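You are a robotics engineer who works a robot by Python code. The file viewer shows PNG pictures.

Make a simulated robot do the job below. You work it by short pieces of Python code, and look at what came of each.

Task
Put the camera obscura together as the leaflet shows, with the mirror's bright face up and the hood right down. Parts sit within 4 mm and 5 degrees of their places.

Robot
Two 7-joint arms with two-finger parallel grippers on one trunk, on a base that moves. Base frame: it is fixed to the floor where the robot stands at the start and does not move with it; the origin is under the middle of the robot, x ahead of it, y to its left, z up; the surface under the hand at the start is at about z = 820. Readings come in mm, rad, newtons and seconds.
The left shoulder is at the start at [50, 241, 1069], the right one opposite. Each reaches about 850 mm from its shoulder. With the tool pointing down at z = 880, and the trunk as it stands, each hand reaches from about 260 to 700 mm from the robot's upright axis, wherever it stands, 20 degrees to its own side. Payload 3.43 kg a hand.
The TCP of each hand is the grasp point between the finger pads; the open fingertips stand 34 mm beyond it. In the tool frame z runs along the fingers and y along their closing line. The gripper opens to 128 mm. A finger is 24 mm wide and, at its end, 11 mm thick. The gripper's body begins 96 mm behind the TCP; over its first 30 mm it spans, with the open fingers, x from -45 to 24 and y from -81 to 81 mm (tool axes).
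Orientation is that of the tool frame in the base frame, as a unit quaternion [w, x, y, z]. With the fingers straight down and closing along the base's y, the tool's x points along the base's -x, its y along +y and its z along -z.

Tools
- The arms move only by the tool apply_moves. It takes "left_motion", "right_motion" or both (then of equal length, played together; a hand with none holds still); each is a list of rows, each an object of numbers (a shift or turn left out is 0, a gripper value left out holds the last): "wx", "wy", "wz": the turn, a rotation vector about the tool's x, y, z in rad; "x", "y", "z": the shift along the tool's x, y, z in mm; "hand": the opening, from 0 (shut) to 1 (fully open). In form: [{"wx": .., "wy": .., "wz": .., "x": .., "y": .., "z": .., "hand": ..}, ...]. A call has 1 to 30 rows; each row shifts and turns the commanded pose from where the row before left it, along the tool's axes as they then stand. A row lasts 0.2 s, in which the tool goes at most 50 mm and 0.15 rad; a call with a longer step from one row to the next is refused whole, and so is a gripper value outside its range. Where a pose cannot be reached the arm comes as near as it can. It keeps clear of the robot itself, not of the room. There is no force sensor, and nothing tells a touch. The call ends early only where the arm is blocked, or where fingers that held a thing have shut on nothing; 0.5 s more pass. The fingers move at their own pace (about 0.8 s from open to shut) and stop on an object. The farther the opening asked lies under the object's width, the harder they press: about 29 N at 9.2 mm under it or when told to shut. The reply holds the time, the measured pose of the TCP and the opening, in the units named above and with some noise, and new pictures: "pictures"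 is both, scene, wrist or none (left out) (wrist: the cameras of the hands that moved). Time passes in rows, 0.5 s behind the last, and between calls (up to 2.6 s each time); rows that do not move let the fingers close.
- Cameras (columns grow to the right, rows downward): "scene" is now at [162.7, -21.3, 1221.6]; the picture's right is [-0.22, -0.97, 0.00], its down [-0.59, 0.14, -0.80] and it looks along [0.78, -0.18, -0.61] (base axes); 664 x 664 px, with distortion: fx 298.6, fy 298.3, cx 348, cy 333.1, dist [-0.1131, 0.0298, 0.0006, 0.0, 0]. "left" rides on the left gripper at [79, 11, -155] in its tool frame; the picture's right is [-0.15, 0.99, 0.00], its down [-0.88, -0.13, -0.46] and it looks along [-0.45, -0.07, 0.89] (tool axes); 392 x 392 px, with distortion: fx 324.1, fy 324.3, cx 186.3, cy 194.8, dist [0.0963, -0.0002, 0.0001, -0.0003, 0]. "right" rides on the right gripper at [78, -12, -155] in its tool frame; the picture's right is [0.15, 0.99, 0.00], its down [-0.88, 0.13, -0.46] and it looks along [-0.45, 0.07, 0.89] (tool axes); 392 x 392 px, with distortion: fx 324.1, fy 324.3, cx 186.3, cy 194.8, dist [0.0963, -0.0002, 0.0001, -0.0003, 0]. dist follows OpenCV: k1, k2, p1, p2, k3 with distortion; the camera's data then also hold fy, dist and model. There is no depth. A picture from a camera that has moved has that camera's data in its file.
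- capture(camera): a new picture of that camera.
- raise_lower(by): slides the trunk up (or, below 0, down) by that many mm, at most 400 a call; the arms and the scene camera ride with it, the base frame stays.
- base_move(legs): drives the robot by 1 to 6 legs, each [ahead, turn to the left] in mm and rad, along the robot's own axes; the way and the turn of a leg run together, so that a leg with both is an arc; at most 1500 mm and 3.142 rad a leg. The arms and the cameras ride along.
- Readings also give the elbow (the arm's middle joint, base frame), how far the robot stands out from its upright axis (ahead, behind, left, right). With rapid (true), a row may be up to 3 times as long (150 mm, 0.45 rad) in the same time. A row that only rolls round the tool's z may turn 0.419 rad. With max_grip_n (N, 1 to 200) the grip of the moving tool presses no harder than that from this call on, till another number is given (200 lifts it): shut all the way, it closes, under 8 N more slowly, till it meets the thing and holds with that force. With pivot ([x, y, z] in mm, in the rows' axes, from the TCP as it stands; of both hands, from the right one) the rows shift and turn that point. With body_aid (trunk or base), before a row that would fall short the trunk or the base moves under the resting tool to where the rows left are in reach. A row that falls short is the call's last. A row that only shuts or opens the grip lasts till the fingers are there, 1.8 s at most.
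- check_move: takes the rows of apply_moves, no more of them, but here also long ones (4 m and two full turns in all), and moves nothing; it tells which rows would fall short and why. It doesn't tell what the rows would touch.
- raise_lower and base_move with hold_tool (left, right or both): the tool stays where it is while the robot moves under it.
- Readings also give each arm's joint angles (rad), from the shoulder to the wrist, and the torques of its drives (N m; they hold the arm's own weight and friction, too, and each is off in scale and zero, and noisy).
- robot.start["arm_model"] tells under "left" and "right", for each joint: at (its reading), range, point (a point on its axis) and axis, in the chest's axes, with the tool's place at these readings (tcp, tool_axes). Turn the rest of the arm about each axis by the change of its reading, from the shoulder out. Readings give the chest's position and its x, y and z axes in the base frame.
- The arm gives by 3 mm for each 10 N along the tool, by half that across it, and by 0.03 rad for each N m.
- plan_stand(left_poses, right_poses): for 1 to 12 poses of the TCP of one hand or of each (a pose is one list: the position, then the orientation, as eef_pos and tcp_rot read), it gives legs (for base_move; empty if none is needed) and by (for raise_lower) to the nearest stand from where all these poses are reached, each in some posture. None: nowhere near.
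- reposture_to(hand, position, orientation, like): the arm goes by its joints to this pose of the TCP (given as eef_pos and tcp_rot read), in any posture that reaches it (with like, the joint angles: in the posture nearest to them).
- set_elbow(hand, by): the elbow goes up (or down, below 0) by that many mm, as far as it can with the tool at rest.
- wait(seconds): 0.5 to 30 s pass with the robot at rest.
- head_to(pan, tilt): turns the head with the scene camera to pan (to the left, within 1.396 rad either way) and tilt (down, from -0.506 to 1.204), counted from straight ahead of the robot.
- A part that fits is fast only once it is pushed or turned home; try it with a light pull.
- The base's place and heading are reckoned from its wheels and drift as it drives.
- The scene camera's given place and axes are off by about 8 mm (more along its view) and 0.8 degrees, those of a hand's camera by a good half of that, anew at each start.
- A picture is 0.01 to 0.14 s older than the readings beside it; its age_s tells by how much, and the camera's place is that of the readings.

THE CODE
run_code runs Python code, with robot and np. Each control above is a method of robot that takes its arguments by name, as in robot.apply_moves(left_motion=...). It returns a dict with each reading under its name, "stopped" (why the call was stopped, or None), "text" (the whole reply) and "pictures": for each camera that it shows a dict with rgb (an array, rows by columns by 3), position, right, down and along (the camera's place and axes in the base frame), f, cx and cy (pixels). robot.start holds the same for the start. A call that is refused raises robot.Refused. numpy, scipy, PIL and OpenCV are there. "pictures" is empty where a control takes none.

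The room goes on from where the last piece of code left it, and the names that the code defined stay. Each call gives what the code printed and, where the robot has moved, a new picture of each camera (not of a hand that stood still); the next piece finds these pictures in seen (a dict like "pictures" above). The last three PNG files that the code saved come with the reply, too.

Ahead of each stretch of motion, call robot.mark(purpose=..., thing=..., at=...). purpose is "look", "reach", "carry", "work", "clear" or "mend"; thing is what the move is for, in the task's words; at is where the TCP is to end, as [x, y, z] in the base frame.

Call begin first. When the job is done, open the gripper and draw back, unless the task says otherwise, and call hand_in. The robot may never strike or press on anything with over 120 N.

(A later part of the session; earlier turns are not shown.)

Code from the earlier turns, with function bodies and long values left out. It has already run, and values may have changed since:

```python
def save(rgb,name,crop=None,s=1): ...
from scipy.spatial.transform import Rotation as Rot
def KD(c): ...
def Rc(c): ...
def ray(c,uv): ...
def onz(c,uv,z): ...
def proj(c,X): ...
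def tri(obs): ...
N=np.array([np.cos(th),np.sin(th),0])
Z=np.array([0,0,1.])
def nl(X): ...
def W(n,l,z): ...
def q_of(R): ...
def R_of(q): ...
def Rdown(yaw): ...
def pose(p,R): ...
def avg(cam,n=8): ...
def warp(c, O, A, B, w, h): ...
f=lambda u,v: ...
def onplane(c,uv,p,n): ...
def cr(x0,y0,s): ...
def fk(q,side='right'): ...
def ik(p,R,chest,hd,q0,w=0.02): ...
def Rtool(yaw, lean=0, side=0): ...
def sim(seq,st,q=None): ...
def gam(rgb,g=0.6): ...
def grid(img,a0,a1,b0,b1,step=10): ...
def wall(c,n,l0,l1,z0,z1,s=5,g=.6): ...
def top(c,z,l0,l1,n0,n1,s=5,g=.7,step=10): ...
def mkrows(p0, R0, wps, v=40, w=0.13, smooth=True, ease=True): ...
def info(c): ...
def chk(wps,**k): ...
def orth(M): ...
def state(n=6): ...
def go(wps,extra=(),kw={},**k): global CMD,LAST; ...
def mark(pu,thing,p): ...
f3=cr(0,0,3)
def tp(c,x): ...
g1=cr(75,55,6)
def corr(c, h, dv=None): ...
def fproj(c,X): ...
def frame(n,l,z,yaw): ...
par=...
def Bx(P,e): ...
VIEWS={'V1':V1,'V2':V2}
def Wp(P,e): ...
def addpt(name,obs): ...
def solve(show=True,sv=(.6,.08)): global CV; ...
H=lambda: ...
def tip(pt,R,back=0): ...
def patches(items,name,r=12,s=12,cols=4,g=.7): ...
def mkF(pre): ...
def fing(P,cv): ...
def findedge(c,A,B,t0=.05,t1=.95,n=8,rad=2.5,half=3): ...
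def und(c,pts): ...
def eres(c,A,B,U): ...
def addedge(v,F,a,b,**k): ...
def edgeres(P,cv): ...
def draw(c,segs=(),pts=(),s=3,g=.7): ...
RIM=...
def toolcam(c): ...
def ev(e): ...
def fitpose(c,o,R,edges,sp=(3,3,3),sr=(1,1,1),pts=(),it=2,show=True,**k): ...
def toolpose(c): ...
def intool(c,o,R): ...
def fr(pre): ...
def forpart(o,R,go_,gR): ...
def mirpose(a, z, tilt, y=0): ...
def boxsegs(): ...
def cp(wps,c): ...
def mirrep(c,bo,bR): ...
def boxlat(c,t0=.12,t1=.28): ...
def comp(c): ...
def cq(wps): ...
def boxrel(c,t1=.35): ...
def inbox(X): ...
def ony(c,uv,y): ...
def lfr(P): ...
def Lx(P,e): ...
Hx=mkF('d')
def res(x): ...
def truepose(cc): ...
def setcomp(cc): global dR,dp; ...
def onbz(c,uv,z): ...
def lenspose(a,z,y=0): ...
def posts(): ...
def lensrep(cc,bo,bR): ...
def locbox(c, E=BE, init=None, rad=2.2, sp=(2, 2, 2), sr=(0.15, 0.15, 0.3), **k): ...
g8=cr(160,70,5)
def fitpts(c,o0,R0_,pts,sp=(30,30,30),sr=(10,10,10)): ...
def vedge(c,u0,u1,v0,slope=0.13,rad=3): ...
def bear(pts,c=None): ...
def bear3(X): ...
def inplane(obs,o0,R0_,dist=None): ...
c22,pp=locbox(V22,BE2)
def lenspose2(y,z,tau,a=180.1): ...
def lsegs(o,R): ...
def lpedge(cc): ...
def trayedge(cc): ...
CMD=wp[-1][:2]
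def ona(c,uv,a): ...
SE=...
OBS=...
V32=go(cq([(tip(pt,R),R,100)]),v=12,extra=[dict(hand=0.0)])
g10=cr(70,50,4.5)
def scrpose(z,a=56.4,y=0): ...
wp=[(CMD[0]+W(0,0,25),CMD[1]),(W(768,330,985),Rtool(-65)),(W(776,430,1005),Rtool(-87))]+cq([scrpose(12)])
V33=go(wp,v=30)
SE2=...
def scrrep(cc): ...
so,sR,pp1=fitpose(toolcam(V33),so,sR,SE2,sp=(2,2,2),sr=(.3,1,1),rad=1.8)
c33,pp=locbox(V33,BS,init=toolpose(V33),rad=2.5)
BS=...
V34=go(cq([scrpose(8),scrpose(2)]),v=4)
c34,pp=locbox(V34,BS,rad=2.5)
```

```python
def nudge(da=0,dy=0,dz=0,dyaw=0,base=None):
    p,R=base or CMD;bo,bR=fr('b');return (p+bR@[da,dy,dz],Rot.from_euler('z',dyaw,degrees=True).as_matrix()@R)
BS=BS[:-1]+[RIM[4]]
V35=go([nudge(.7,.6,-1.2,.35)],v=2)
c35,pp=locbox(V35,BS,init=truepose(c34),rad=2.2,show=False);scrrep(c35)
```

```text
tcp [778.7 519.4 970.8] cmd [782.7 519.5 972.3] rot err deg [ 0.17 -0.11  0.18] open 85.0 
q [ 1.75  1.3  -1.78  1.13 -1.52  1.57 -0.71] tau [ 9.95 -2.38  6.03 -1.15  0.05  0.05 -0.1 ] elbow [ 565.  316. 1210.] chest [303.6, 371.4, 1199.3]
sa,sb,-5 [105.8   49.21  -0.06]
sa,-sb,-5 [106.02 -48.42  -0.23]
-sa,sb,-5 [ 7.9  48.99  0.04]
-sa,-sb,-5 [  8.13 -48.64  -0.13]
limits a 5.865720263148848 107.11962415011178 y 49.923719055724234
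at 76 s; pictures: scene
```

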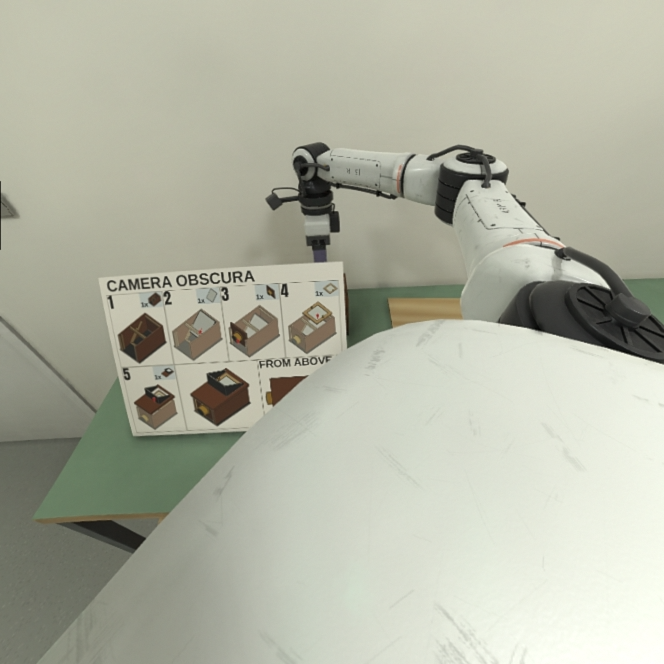

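```python
V36=go([nudge(-.2,-.2,-3.5)],v=2)
c36,pp=locbox(V36,BS,init=(truepose(c35)[0]-Z*2.5,truepose(c35)[1]),rad=2.5,show=False);scrrep(c36)
p,R=truepose(c36);zz=inbox(p+R@(so+sR@[0,0,-5]))[2]
if zz<-2.3 and V36['tau'][2]>5.2:
    V37=go([nudge(0,0,-7.8-zz)],v=2.5)
    c37,pp=locbox(V37,BS,init=(p+Z*(-7.5-zz),R),rad=2.5,show=False);scrrep(c37)
    _=fitpose(toolcam(V37),so,sR,SE2,sp=(2,2,2),sr=(2,2,1),rad=1.8)
    save(gam(V37['rgb'],.7),'a.png',(70,30,330,270),4.5)
```

```text
tcp [781.2 519.  968.2] cmd [782.9 519.3 968.8] rot err deg [ 0.2  -0.22  0.08] open 85.0 
q [ 1.74  1.3  -1.78  1.13 -1.52  1.56 -0.72] tau [10.92 -1.55  6.21 -0.58 -0.06 -0.1  -0.01] elbow [ 561.  318. 1209.] chest [303.4, 371.3, 1199.3]
sa,sb,-5 [105.45  48.66  -3.04]
sa,-sb,-5 [105.69 -48.97  -3.31]
-sa,sb,-5 [ 7.55 48.42 -2.83]
-sa,-sb,-5 [  7.79 -49.21  -3.11]
limits a 5.865720263148848 107.11962415011178 y 49.923719055724234
tcp [781.9 519.  965.8] cmd [782.9 519.3 964. ] rot err deg [0.08 0.07 0.05] open 85.0 
q [ 1.73  1.3  -1.78  1.13 -1.51  1.54 -0.71] tau [ 8.72 -1.16  5.15 -0.37 -0.05  0.   -0.11] elbow [ 567.  313. 1209.] chest [303.2, 371.5, 1199.4]
sa,sb,-5 [105.68  48.47  -5.3 ]
sa,-sb,-5 [105.77 -49.16  -5.55]
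-sa,sb,-5 [ 7.79 48.38 -5.54]
-sa,-sb,-5 [  7.88 -49.25  -5.79]
limits a 5.865720263148848 107.11962415011178 y 49.923719055724234
change [ 0.09 -0.03 -0.23  0.18  0.08 -0.04] sd [0.07 0.07 0.16 0.29 0.15 0.07]
   [ 0.3  0.2  0.3  0.2 -0.1  0.2 -0.   0.1]
   [ 0.1  0.   0.   0.1 -0.1  0.1 -0.   0.1]
   [ 0.1 -0.1 -0.2  0.2  0.   0.1  0.1  0. ]
   [-0.  -0.  -0.  -0.  -0.1 -0.   0.1 -0. ]
   [ 0.1 -0.  -0.1 -0.2]
   [0.1 0.1 0.1 0.1]
   [-0.5 -0.6 -0.1 -0.4 -0.  -0.7  0.6 -0.4]
at 77 s; pictures: scene, right, a.png
```

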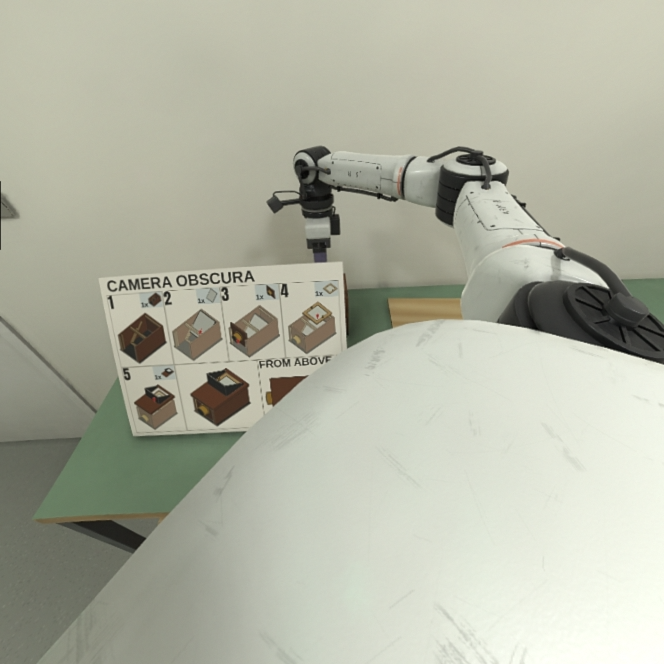

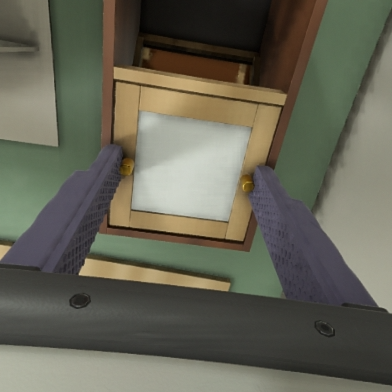

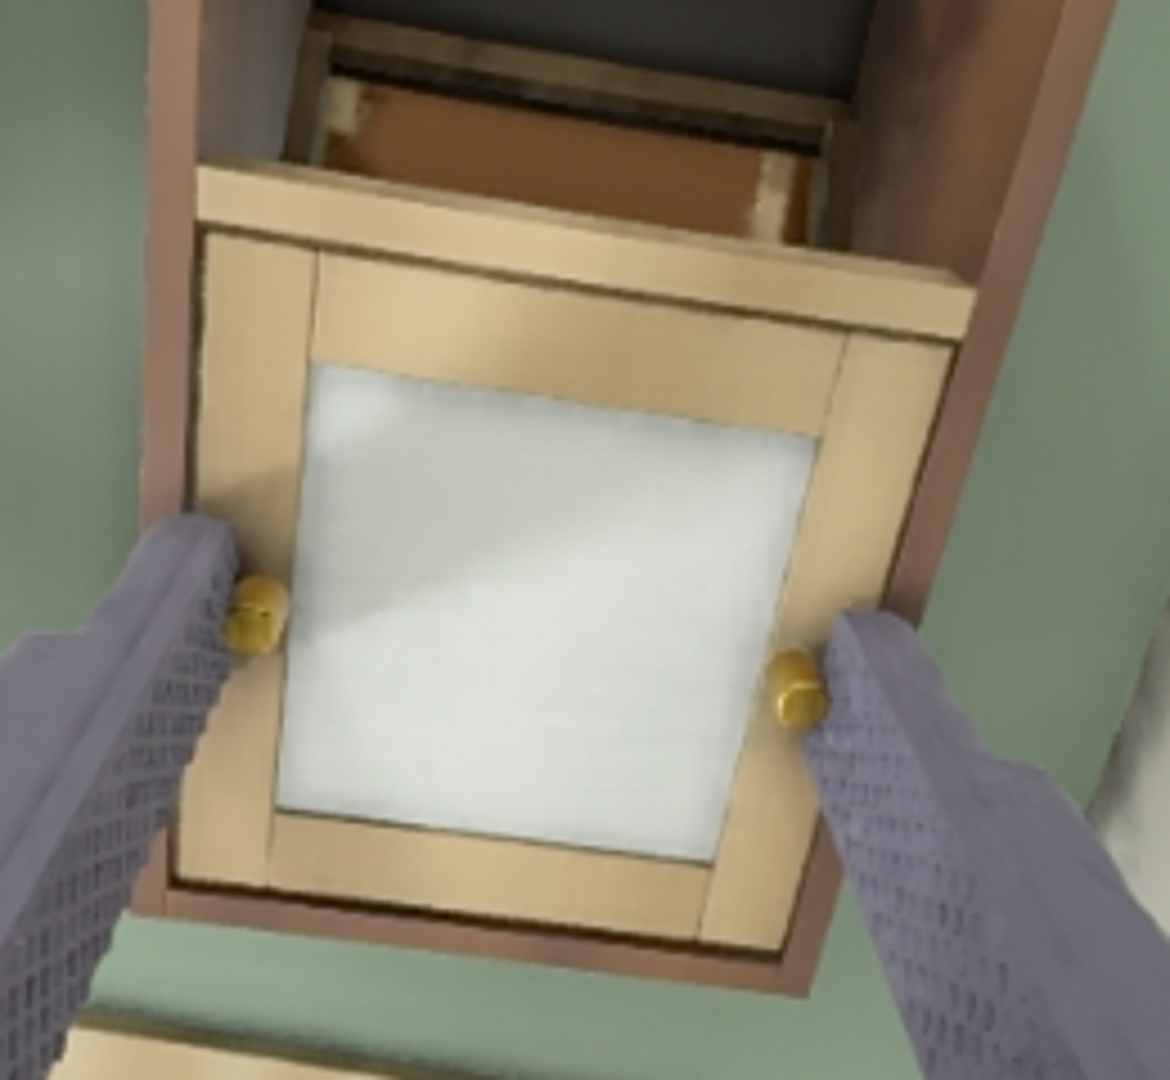

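```python
p1=nudge(0,0,1.5)
wp=[(nudge(0,0,45)[0],CMD[1],100)]
mark("clear","screen",wp[-1][0])
rows=mkrows(CMD[0],CMD[1],[p1+(92,)])+[dict(hand=98/128)]+mkrows(p1[0],p1[1],wp,v=25)
LAST=robot.apply_moves(right_motion=rows);CMD=wp[-1][:2];print(LAST['stopped'])
V38=state();info(V38)
BS2=[RIM[0]+(dict(t0=.03,t1=.78),),RIM[1]+(dict(t0=.03,t1=.78),),RIM[2]+(dict(t0=.74,t1=.95),),RIM[3]+(dict(t0=.74,t1=.92),),RIM[4]]+BS[4:8]
c38,pp=locbox(V38,BS2,init=toolpose(V38),rad=2.8)
bo,bR=fr('b')
sO,sRw,pp1=fitpose(c38,bo+bR@[56.7,-.3,-2],bR,SE[:5]+SE[6:],sp=(2,2,3),sr=(3,3,1),rad=1.2)
print(inbox(sO),Rot.from_matrix(bR.T@sRw).as_euler('xyz',degrees=True))
save(draw(c38,[],np.vstack([pp,pp1]),s=5,g=.7)[:1100,550:1550],'a.png')
```

```text
None
tcp [ 781.9  518.3 1008.3] cmd [ 782.9  519.3 1009. ] rot err deg [-0.04  0.28  0.06] open 101.0 
q [ 1.81  1.3  -1.74  1.13 -1.54  1.66 -0.72] tau [ 9.65 -3.22  5.88 -0.74  0.06 -0.02 -0.04] elbow [ 561.  315. 1218.] chest [303.4, 371.3, 1199.3]
change [ 0.05 -0.88 -0.1   0.03 -0.01  0.07] sd [0.08 0.1  0.19 0.14 0.1  0.05]
   [-0.2 -0.2  0.   0.1  0.   0.   0.   0.1]
   [ 0.2 -0.1 -0.1 -0.1  0.1 -0.2  0.4]
   [ 0.   0.   0.   0.2 -0.  -0.  -0.  -0.1]
   [-0.1 -0.1 -0.1  0.  -0.2  0.3  0.1]
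   [ 0.   0.   0.  -0.1  0.1 -0.1  0.1 -0.1]
   [0.3 0.2 0.2]
   [-0.1 -0.1 -0.3]
   [-0.2 -0.1  0. ]
   [0.2 0.4 0.4]
change [-0.18 -0.07 -0.41  0.09 -0.16 -0.03] sd [0.09 0.08 0.28 0.41 0.25 0.1 ]
   [ 0.   0.2  0.1 -0.1  0.1 -0.1 -0.  -0. ]
   [-0.1  0.   0.1 -0.1  0.1 -0.1  0.   0. ]
   [-0.1 -0.2 -0.1 -0.3 -0.3 -0.1 -0.2 -0.2]
   [0.1 0.2 0.1 0.  0.1 0.1 0.1 0.1]
   [-0.4  0.  -0.3 -0.1 -0.1  0.8  1.  -0.2]
   [0.4 0.2 0.2 0.2 0.1 0.2 0.3 0.5]
   [-0.4 -0.1 -0.3  0.  -0.1 -0.1 -0.6 -0.4]
[56.52  -0.374 -2.405] [ 0.092 -0.156 -0.032]
at 79 s; pictures: scene, right, a.png
```

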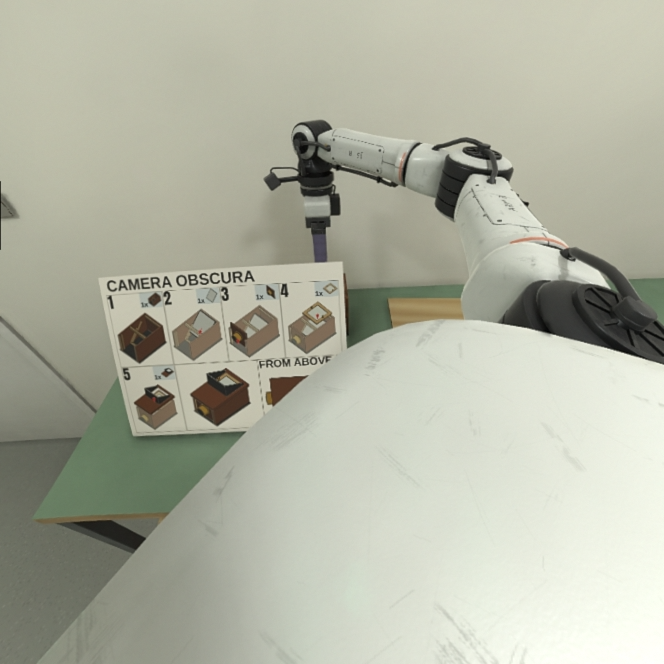

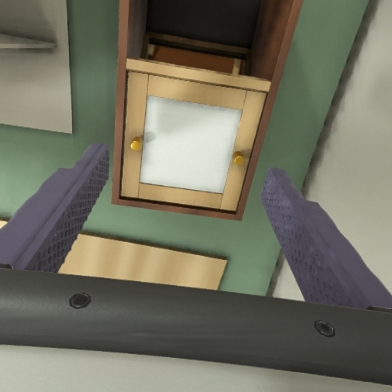

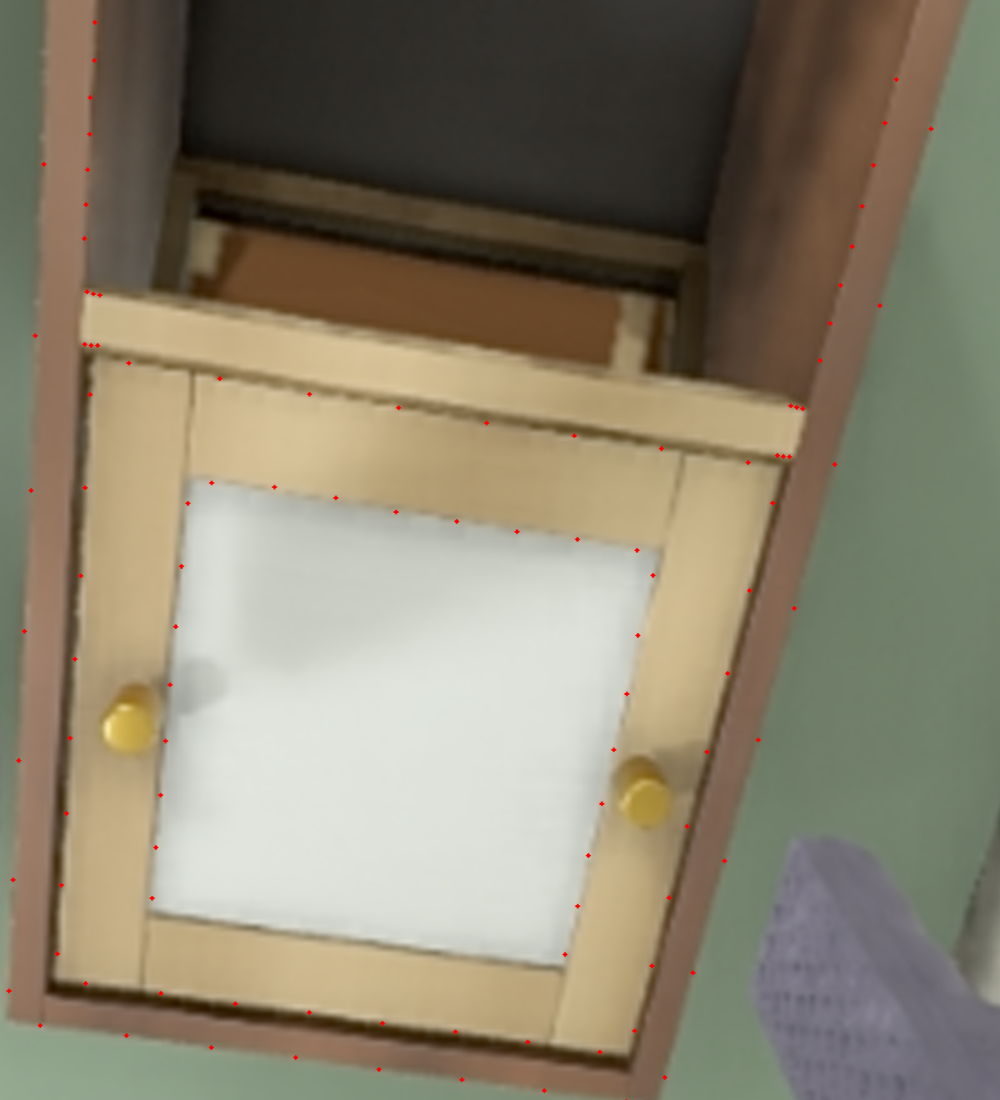

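```python
dp=W(1.8,0,1.2);dR=np.eye(3)
R=Rtool(par['dyaw']-270);pt=Hx(par,'fa-1.5,0,fh')
wp=[(W(740,200,1000),Rtool(-95),70)]+cq([(tip(pt,R,32),R,44)])
chk(wp)
mark("reach","hood",tip(pt,R,-36))
V39=go(wp,v=45)
HE=[('0,-dw,0','dL,-dw,0'),('0,dw,0','dL,dw,0'),('0,-dw,0','0,dw,0'),('dL,-dw,0','dL,dw,0'),('fa,-fb,0','fa,fb,0'),('fa,-fb,fh','fa,fb,fh')]
save(draw(corr(V39,H()),[(Hx(par,a),Hx(par,b)) for a,b in HE],g=.6),'a.png')
save(gam(V39['rgb'],.6),'b.png',(70,30,330,230),5)
```

```text
13 rows
every row is in reach
tcp [703.5  62.2 967.9] cmd [706.1  62.8 968.6] rot err deg [0.11 0.35 0.03] open 44.0 
q [ 1.76  2.14 -1.52  1.04 -1.76  1.7  -1.58] tau [-4.26 -2.16  5.44  1.06 -0.06 -0.1  -0.02] elbow [ 408.  118. 1171.] chest [303.4, 371.4, 1199.8]
at 82 s; pictures: scene, right, a.png, b.png
```

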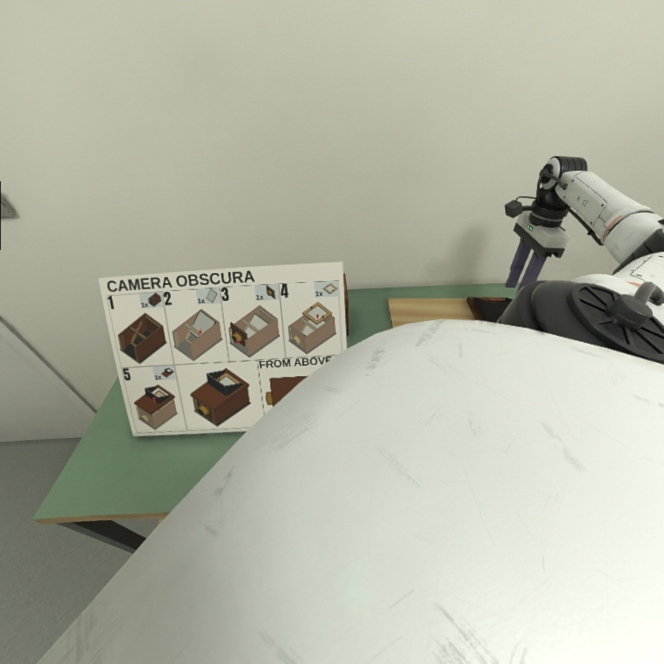

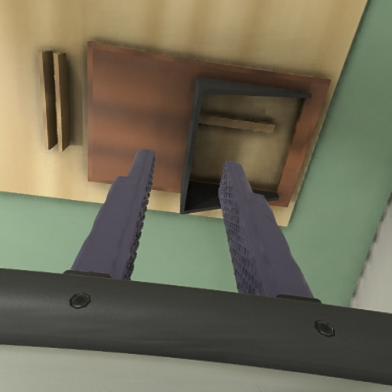

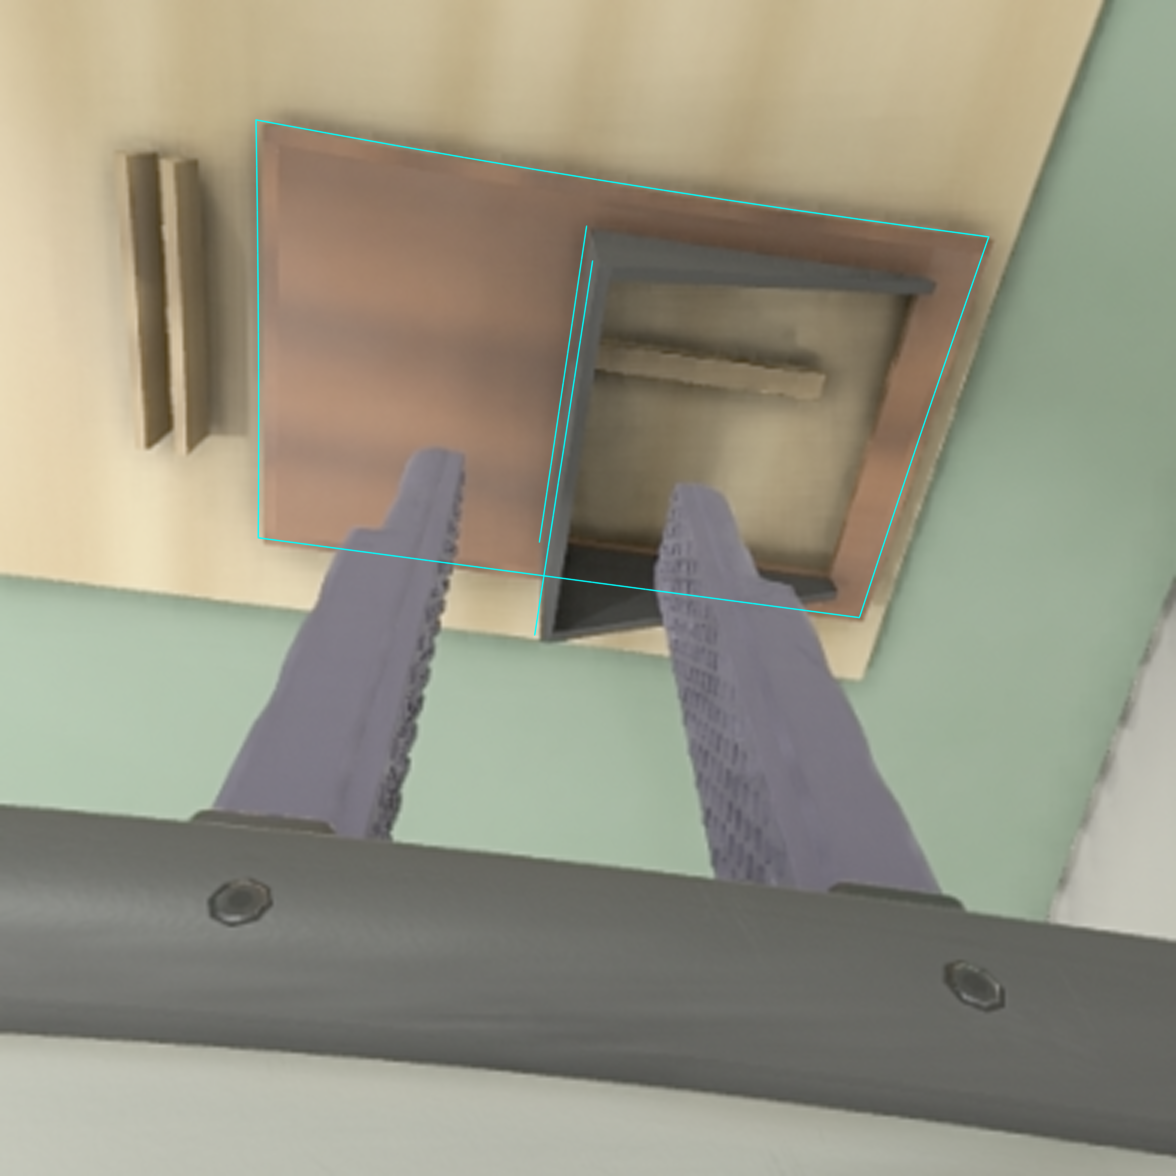

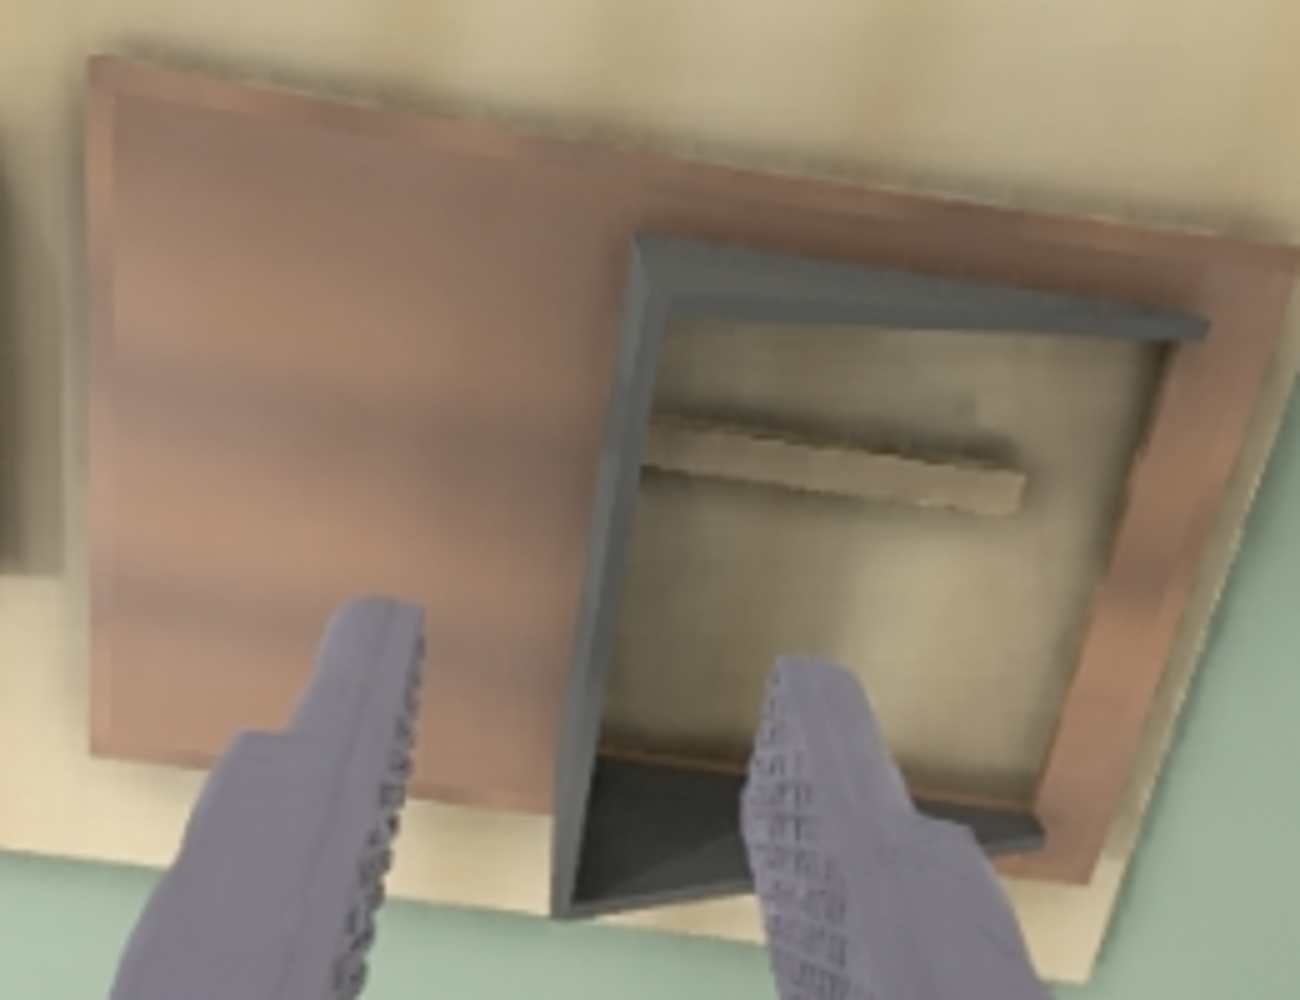

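```python
g11=cr(70,30,5);VIEWS['V39']=V39
OBS+=[('V39',Hx,'dL,-dw,0',g11(89,55)),('V39',Hx,'dL,dw,0',g11(90,754)),('V39',Hx,'0,dw,0',g11(1089,886)),('V39',Hx,'0,-dw,0',f3(992,240)),('V39',Hx,'fa,-fb,0',g11(636,232)),('V39',Hx,'fa,fb,fh',g11(551,917)),('V39',Wp,'bc3_n,bc3_l,bc3_z',g11(1089,984))]
solve(False,(1,.1))
addedge('V39',Hx,*HE[0],rad=1.8,n=12);addedge('V39',Hx,*HE[2],rad=1.8);addedge('V39',Hx,*HE[3],rad=1.8)
for t0,t1 in((.02,.08),(.57,.69),(.89,.98)): addedge('V39',Hx,*HE[1],rad=1.8,t0=t0,t1=t1,n=4)
solve(False,(1,.1));print({k:round(float(par[k]),2) for k in par if k[0] in 'dfhLb'})
do,dRr=fr('d')
def onh(uv,z=0,c=None): return (dRr.T@(onz(c or CV['V39'],uv,do[2]+z)-do)).round(2)
print([onh(g11(*p)) for p in [(114,88),(113,350),(110,620),(330,125),(850,215),(1100,247),(1160,640),(1176,344),(1036,808)]])
print('plate',[onh(g11(*p),par['fh']) for p in [(667,316),(571,903),(553,900)]])
w=warp(CV['V39'],do+dRr@[205,-66,0],dRr@[-212,0,0],dRr@[0,132,0],1272,792)
save(np.clip((w-w.mean((0,1)))*1.8+128,0,255),'a.png')
for cc,p in((c22,(108,110)),(c22,(920,227))): print('base plate',onbz(cc,g8(*p),-par['H']))
print([onbz(CV['V1'],g1(*p),-par['H']) for p in [(71,447),(846,77)]])
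```

```text
{'bn': 778.87, 'bl': 461.68, 'bz': 930.02, 'byaw': 87.99, 'hw': 55.79, 'L': 189.47, 'h0': 4.16, 'h1': -1.25, 'h2': -5.26, 'h3': 0.06, 'h4': 0.03, 'h5': -0.01, 'bc_n': 855.34, 'bc_l': 335.12, 'bc_z': 825.43, 'fw': 11.41, 'fo': 0.36, 'fz': 34.35, 'hc_n': 620.99, 'hc_l': 132.61, 'hc_z': 827.72, 'bc2_n': 528.18, 'bc2_l': 369.96, 'bc2_z': 826.06, 'bc3_n': 815.33, 'bc3_l': -41.78, 'bc3_z': 824.39, 'dn': 811.94, 'dl': 50.96, 'dz': 840.68, 'dyaw': 173.8, 'dL': 198.78, 'dw': 60.46, 'dh': 13.15, 'fa': 109.44, 'fb': 48.44, 'fh': 60.91, 'fr_': 9.63, 'ft': 3.0}
[array([194.63, -56.71,   0.  ]), array([194.86, -16.53,   0.  ]), array([195.07,  32.27,   0.  ]), array([160.72, -56.94,   0.  ]), array([ 75.08, -56.09,   0.  ]), array([ 33.23, -56.68,   0.  ]), array([2.1 , 7.97, 0.  ]), array([ 16.  , -43.44,   0.  ]), array([15.1 , 44.86,  0.  ])]
plate [array([106.54, -45.82,  60.91]), array([106.53,  45.38,  60.91]), array([109.46,  45.26,  60.91])]
base plate [ 189.483  -60.967 -104.671]
base plate [   0.676  -60.282 -104.671]
[array([   0.896,   61.673, -104.671]), array([ 188.837,   60.899, -104.671])]
at 82 s; pictures: a.png
```

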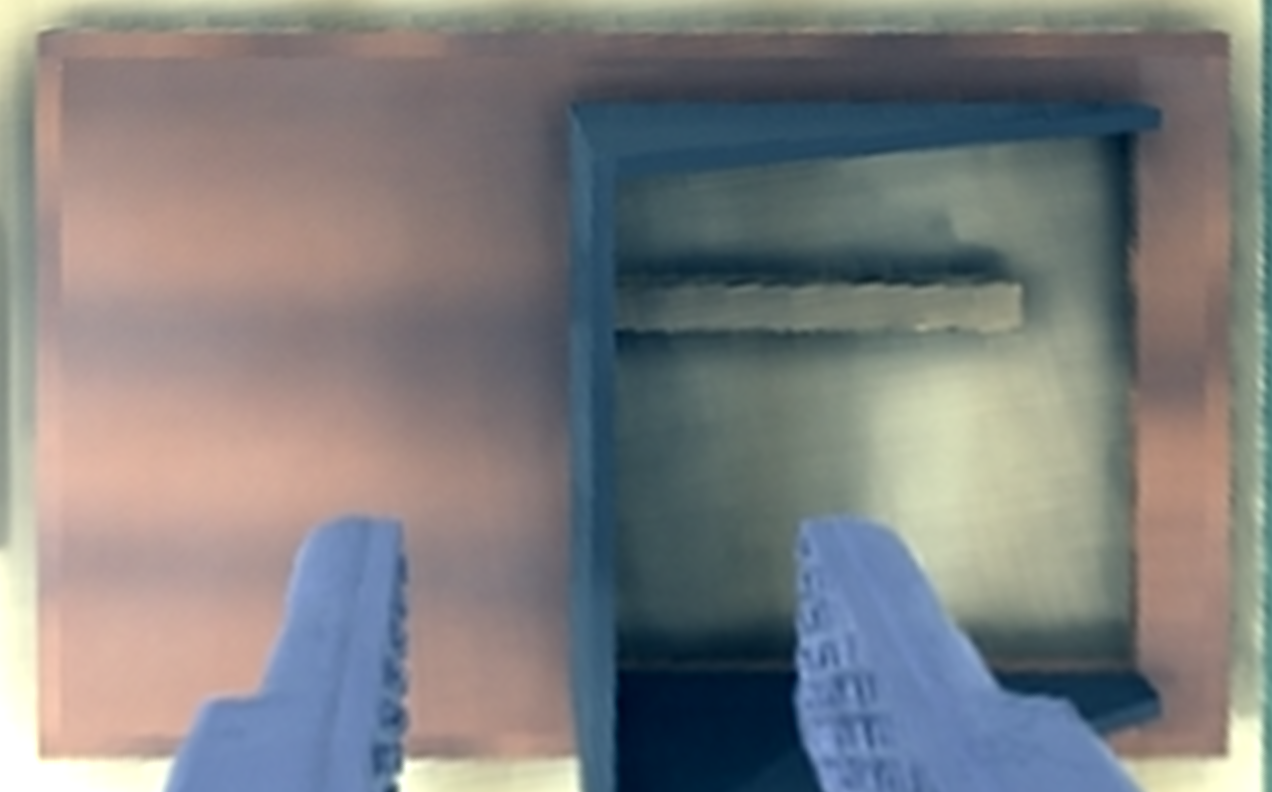

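```python
setcomp(CV['V39']);assert np.linalg.norm(dp)<4
R=Rtool(par['dyaw']-270);pt=Hx(par,'fa-1.5,0,fh-36')
V40=go(cq([(tip(pt,R,40),R,32),(tip(pt,R),R,22)]),v=18,extra=[dict(hand=0.0)])
ho,hR=intool(V40,*fr('d'))
HE2=[HE[0]+(dict(n=14),),HE[2],HE[3],HE[1]+(dict(t0=.75,t1=.98,n=6),),HE[1]+(dict(t0=.015,t1=.06,n=3,half=2),)]
ho,hR,pp=fitpose(toolcam(V40),ho,hR,HE2,sp=(3,3,2),sr=(.3,.3,1),rad=3.5,it=3)
print(ho,Rot.from_matrix(hR).as_euler('xyz',degrees=True))
save(draw(toolcam(V40),[(ho+hR@ev(a),ho+hR@ev(b)) for a,b in HE],pp,g=.6),'a.png')
```

```text
dp [ 3.834 -0.002  1.429] [-0.428  0.188  0.038]
Traceback (most recent call last):
  File "code81", line 2, in <module>
    setcomp(CV['V39']);assert np.linalg.norm(dp)<4
                              ^^^^^^^^^^^^^^^^^^^^
AssertionError
at 82 s; pictures: none, as the robot has not moved
```

```python
dp=dp-N*.5
R=Rtool(par['dyaw']-270);pt=Hx(par,'fa-1.5,0,fh-36')
V40=go(cq([(tip(pt,R,40),R,32),(tip(pt,R),R,22)]),v=18,extra=[dict(hand=0.0)])
p,R=CMD[0]-dp,dR.T@CMD[1];ho,hR=R.T@(do-p),R.T@dRr
HE2=[HE[0]+(dict(n=14),),HE[2],HE[3],HE[1]+(dict(t0=.75,t1=.98,n=6),),HE[1]+(dict(t0=.015,t1=.06,n=3,half=2),)]
ho,hR,pp=fitpose(toolcam(V40),ho,hR,HE2,sp=(3,3,2),sr=(.3,.3,1),rad=3.5,it=3)
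print(ho,Rot.from_matrix(hR).as_euler('xyz',degrees=True))
save(draw(toolcam(V40),[(ho+hR@ev(a),ho+hR@ev(b)) for a,b in HE],pp,g=.6),'a.png')
```

```text
tcp [704.5  61.8 900.4] cmd [708.   62.6 901. ] rot err deg [0.18 0.22 0.19] open 2.2 
q [ 1.88  2.16 -1.75  1.02 -1.76  1.55 -1.58] tau [-3.51 -4.98  5.18  0.11  0.   -0.02 -0.08] elbow [ 411.  118. 1146.] chest [303.4, 371.0, 1197.5]
change [-0.52 -0.17 -0.71 -0.16 -0.16  0.01] sd [0.13 0.11 0.25 0.14 0.14 0.06]
   [ 0.2 -0.1 -0.1 -0.1  0.  -0.1 -0.1 -0.3  2.1  2.7  0.1 -0.2  1.8 -0.2]
   [ 0.1 -1.5  0.2  0.1 -0.7  0.   0.2  0.2]
   [ 0.3  0.2 -0.2 -0.1 -0.1 -0.2  0.  -0.1]
   [-0.  -0.  -0.1 -0.1  0.1 -0.1]
   [ 0.1 -0.  -0. ]
[  0.174 108.454  59.615] [179.835   0.158 -90.012]
at 84 s; pictures: scene, right, a.png
```

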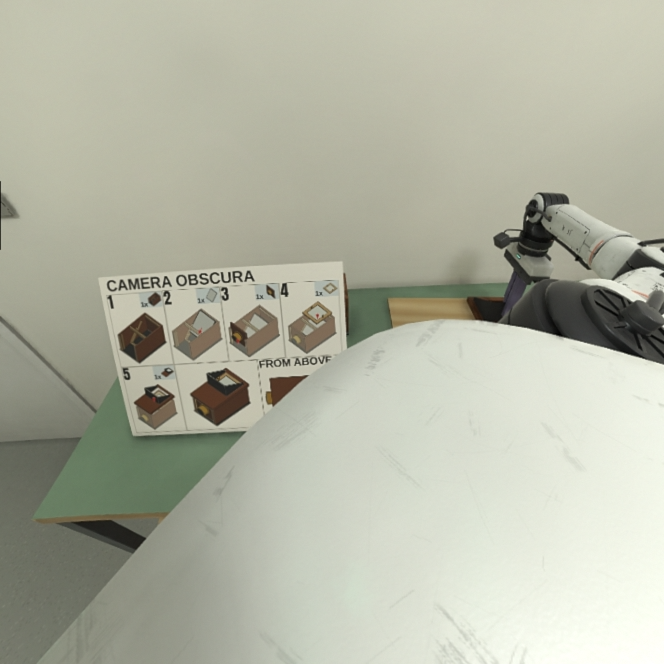

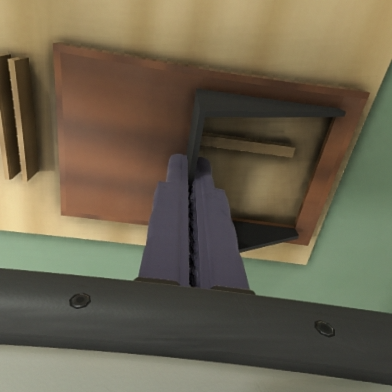

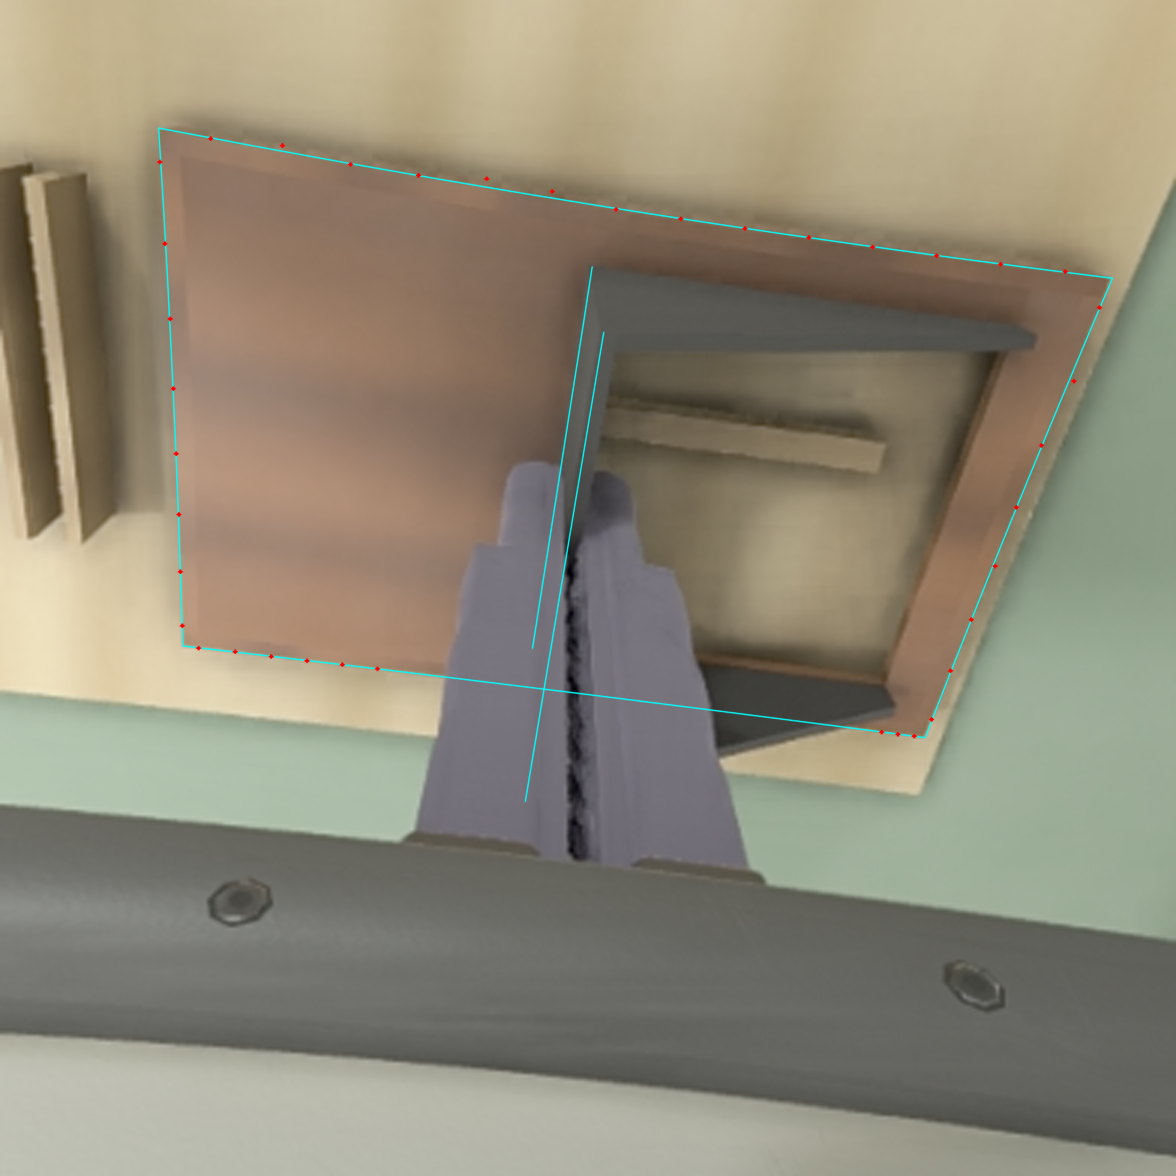

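```python
A0=(par['L']-par['dL'])/2
def hoodpose(gap,da=0,y=0,roll=0,pitch=0):
    # gap: skirt's lower edge over the rim
    bo,bR=fr('b');R=bR@Rot.from_euler('xy',[roll,pitch],degrees=True).as_matrix()
    return forpart(bo+bR@[par['L']/2+da,y,gap]-R@[par['dL']/2,0,-par['dh']],R,ho,hR)
dp=W(0,1,.7);dR=np.eye(3)
wp=[(CMD[0]+W(0,0,45),CMD[1]),(W(735,230,1025),Rtool(-122)),(W(760,430,1042),Rtool(-168))]+cq([hoodpose(20,0,12)])
chk(wp+[hoodpose(-9)],v=35)
mark("carry","hood",hoodpose(-9)[0])
V41=go(wp,v=35)
save(draw(corr(V41,H()),boxsegs(),g=.6),'a.png')
```

```text
19 rows
every row is in reach
tcp [ 768.1  567.6 1022. ] cmd [ 770.5  567.  1023.2] rot err deg [0.19 0.01 0.11] open 2.2 
q [ 1.63  1.2  -1.45  1.1  -1.63  1.74  0.94] tau [11.33  0.02  6.15  0.12  0.01 -0.12 -0.06] elbow [ 571.  345. 1209.] chest [303.0, 371.7, 1199.3]
at 88 s; pictures: scene, right, a.png
```

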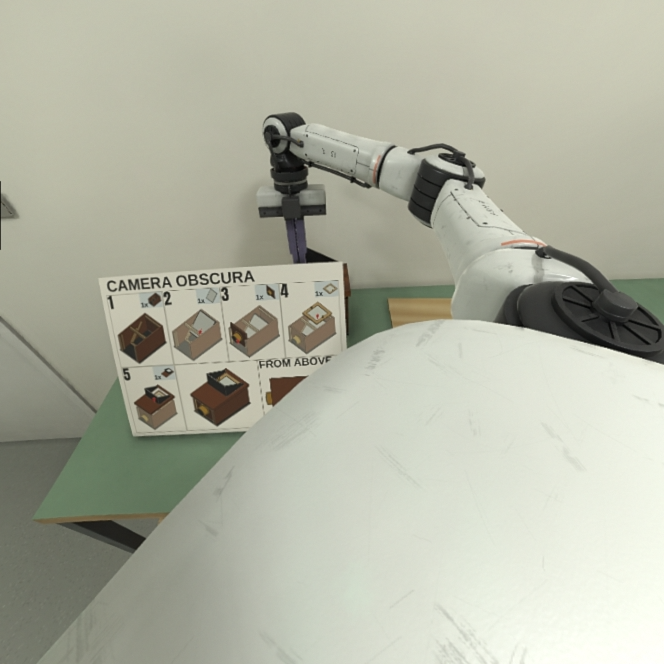

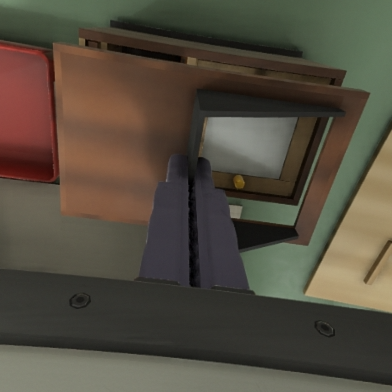

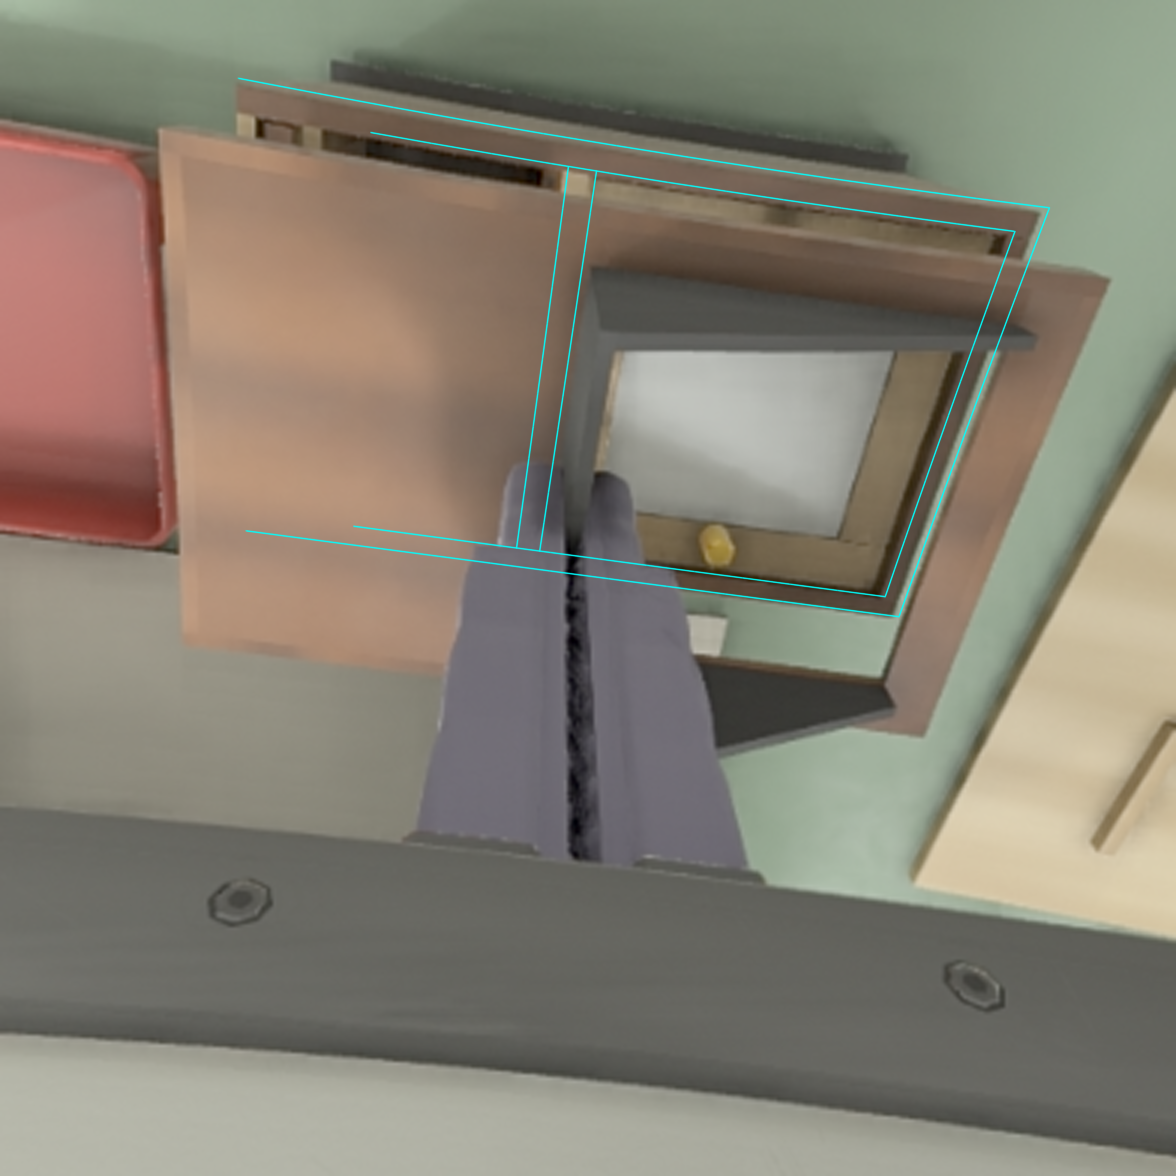

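```python
HE3=[('0,-dw,-dh','dL,-dw,-dh',dict(n=14,t0=.01,t1=.99)),HE[2]+(dict(n=12),),HE[3]+(dict(n=12),),HE2[3],HE2[4]]
ho,hR,pp1=fitpose(toolcam(V41),ho,hR,HE3,sp=(1,1,1),sr=(.2,.2,.3),rad=1.8)
print(ho,Rot.from_matrix(hR).as_euler('xyz',degrees=True))
BH=[RIM[0]+(dict(t0=.01,t1=.05,n=3,half=2),),RIM[0]+(dict(t0=.15,t1=.99,n=10),),RIM[2]+(dict(t0=.75,t1=.99),),('L,-55,0','L,-46,0',dict(n=4,half=1)),('0,-55,0','0,-46,0',dict(n=4,half=1)),RIM[4]+(dict(t0=.36,t1=.9),),RIM[1]+(dict(t0=.03,t1=.33),)]
c41,pp=locbox(V41,BH,init=(CMD[0]-dp,CMD[1]),rad=2.5)
def hoodrep(cc):
    p,R=truepose(cc);bo,bR=fr('b');L,hw=par['L'],par['hw']
    for nm,e,ref in (('front far','dL-4,-dw+4,-dh',[L,-hw,0]),('front near','dL-4,dw-4,-dh',[L,hw,0]),('rear far','4,-dw+4,-dh',[0,-hw,0]),('rear near','4,dw-4,-dh',[0,hw,0])):
        print(nm,(bR.T@(p+R@(ho+hR@ev(e))-bo)-ref).round(2))
    x=bR.T@(p+R@(ho+hR@ev('dL/2,0,-dh'))-bo)-[L/2,0,0];a=Rot.from_matrix(bR.T@R@hR).as_euler('xyz',degrees=True);print('centre',x.round(2),'angles',a.round(2));return x,a
hoodrep(c41);bo,bR=fr('b')
pts=findedge(c41,Bx(par,'0,-60.6,-H'),Bx(par,'L,-60.6,-H'),rad=2.5);print([onbz(c41,u,-par['H'])[1].round(2) for u in pts])
for a in(0,par['L']):
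    q=findedge(c41,Bx(par,[a,-59.5,-par['H']]),Bx(par,[a,-57.5,-par['H']]),rad=2.5,n=3,half=1);print([onbz(c41,u,-par['H'])[0].round(2) for u in q])
for a,b in (([21.4,-15,-2.4],[21.4,30,-2.4]),([25,34.3,-2.4],[48,34.3,-2.4]),([64,34.3,-2.4],[78,34.3,-2.4]),([91.6,-5,-2.4],[91.6,20,-2.4])):
    q=findedge(c41,Bx(par,a),Bx(par,b),rad=2.5,n=5);print(np.array([onbz(c41,u,-2.4)[:2].round(2) for u in q]).T)
save(draw(c41,boxsegs(),np.vstack([pp,pp1,pts]),s=4,g=.6)[:1050,150:1550],'a.png')
```

```text
change [ 0.25 -0.05  0.23 -0.08  0.05 -0.03] sd [0.11 0.1  0.2  0.12 0.11 0.05]
   [-0.2 -0.  -0.  -0.  -0.1  0.1  0.2  0.   0.   0.1  0.1  0. ]
   [ 0.1 -0.1  0.1 -0.1 -0.   0.1 -0.  -0.   0.1 -0.  -0.  -0. ]
   [-0.  -0.4  0.9  0.4  0.6  0.4  0.1 -0.2 -0.3 -0.4 -0.3 -0.5]
   [-0.1  0.1 -0.  -0.1  0.1 -0.1]
   [-0.1 -0.1 -0. ]
[  0.224 108.204  59.388] [179.752   0.108 -89.981]
change [-0.92 -1.48 -0.63  0.07  0.04  0.11] sd [0.11 0.09 0.22 0.12 0.15 0.04]
   [0.2 0.3 0. ]
   [0.  0.  0.2 0.2 0.2 0.1 0.1 0.1 0.1 0.3]
   [-0.2 -0.3 -0.1 -0.2 -0.2 -0.1 -0.1 -0.1]
   [-0.2 -0.1 -0.  -0. ]
   [-0.1 -0.1  0.   0. ]
   [ 0.1  0.   0.1  0.   0.1 -0.   0.2 -0. ]
   [-0.2 -0.1  0.  -0.1 -0.2 -0.1 -0.   0.1]
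front far [ 1.69 12.31 20.96]
front near [ 1.96 13.65 20.66]
rear far [ 0.38 12.77 20.99]
rear near [ 0.65 14.11 20.69]
centre [ 1.17 13.21 20.82] angles [-0.15  0.01 -0.14]
[np.float64(-61.2), np.float64(-61.45), np.float64(-61.45), np.float64(-61.53), np.float64(-61.53), np.float64(-61.35), np.float64(-61.51), np.float64(-61.59)]
[np.float64(-0.0), np.float64(-0.0), np.float64(-0.2)]
[np.float64(189.66), np.float64(189.66), np.float64(189.66)]
[[ 22.69  22.63  22.66  22.68  22.53]
 [-12.97  -2.84   7.28  17.4   27.55]]
[[26.22 31.4  36.55 41.71 46.88]
 [33.84 33.75 33.93 34.02 34.02]]
[[64.72 67.87 71.01 74.18 77.32]
 [34.02 34.02 34.12 33.93 33.93]]
[[92.08 91.93 92.34]
 [ 1.86  7.49 13.1 ]]
at 88 s; pictures: a.png
```

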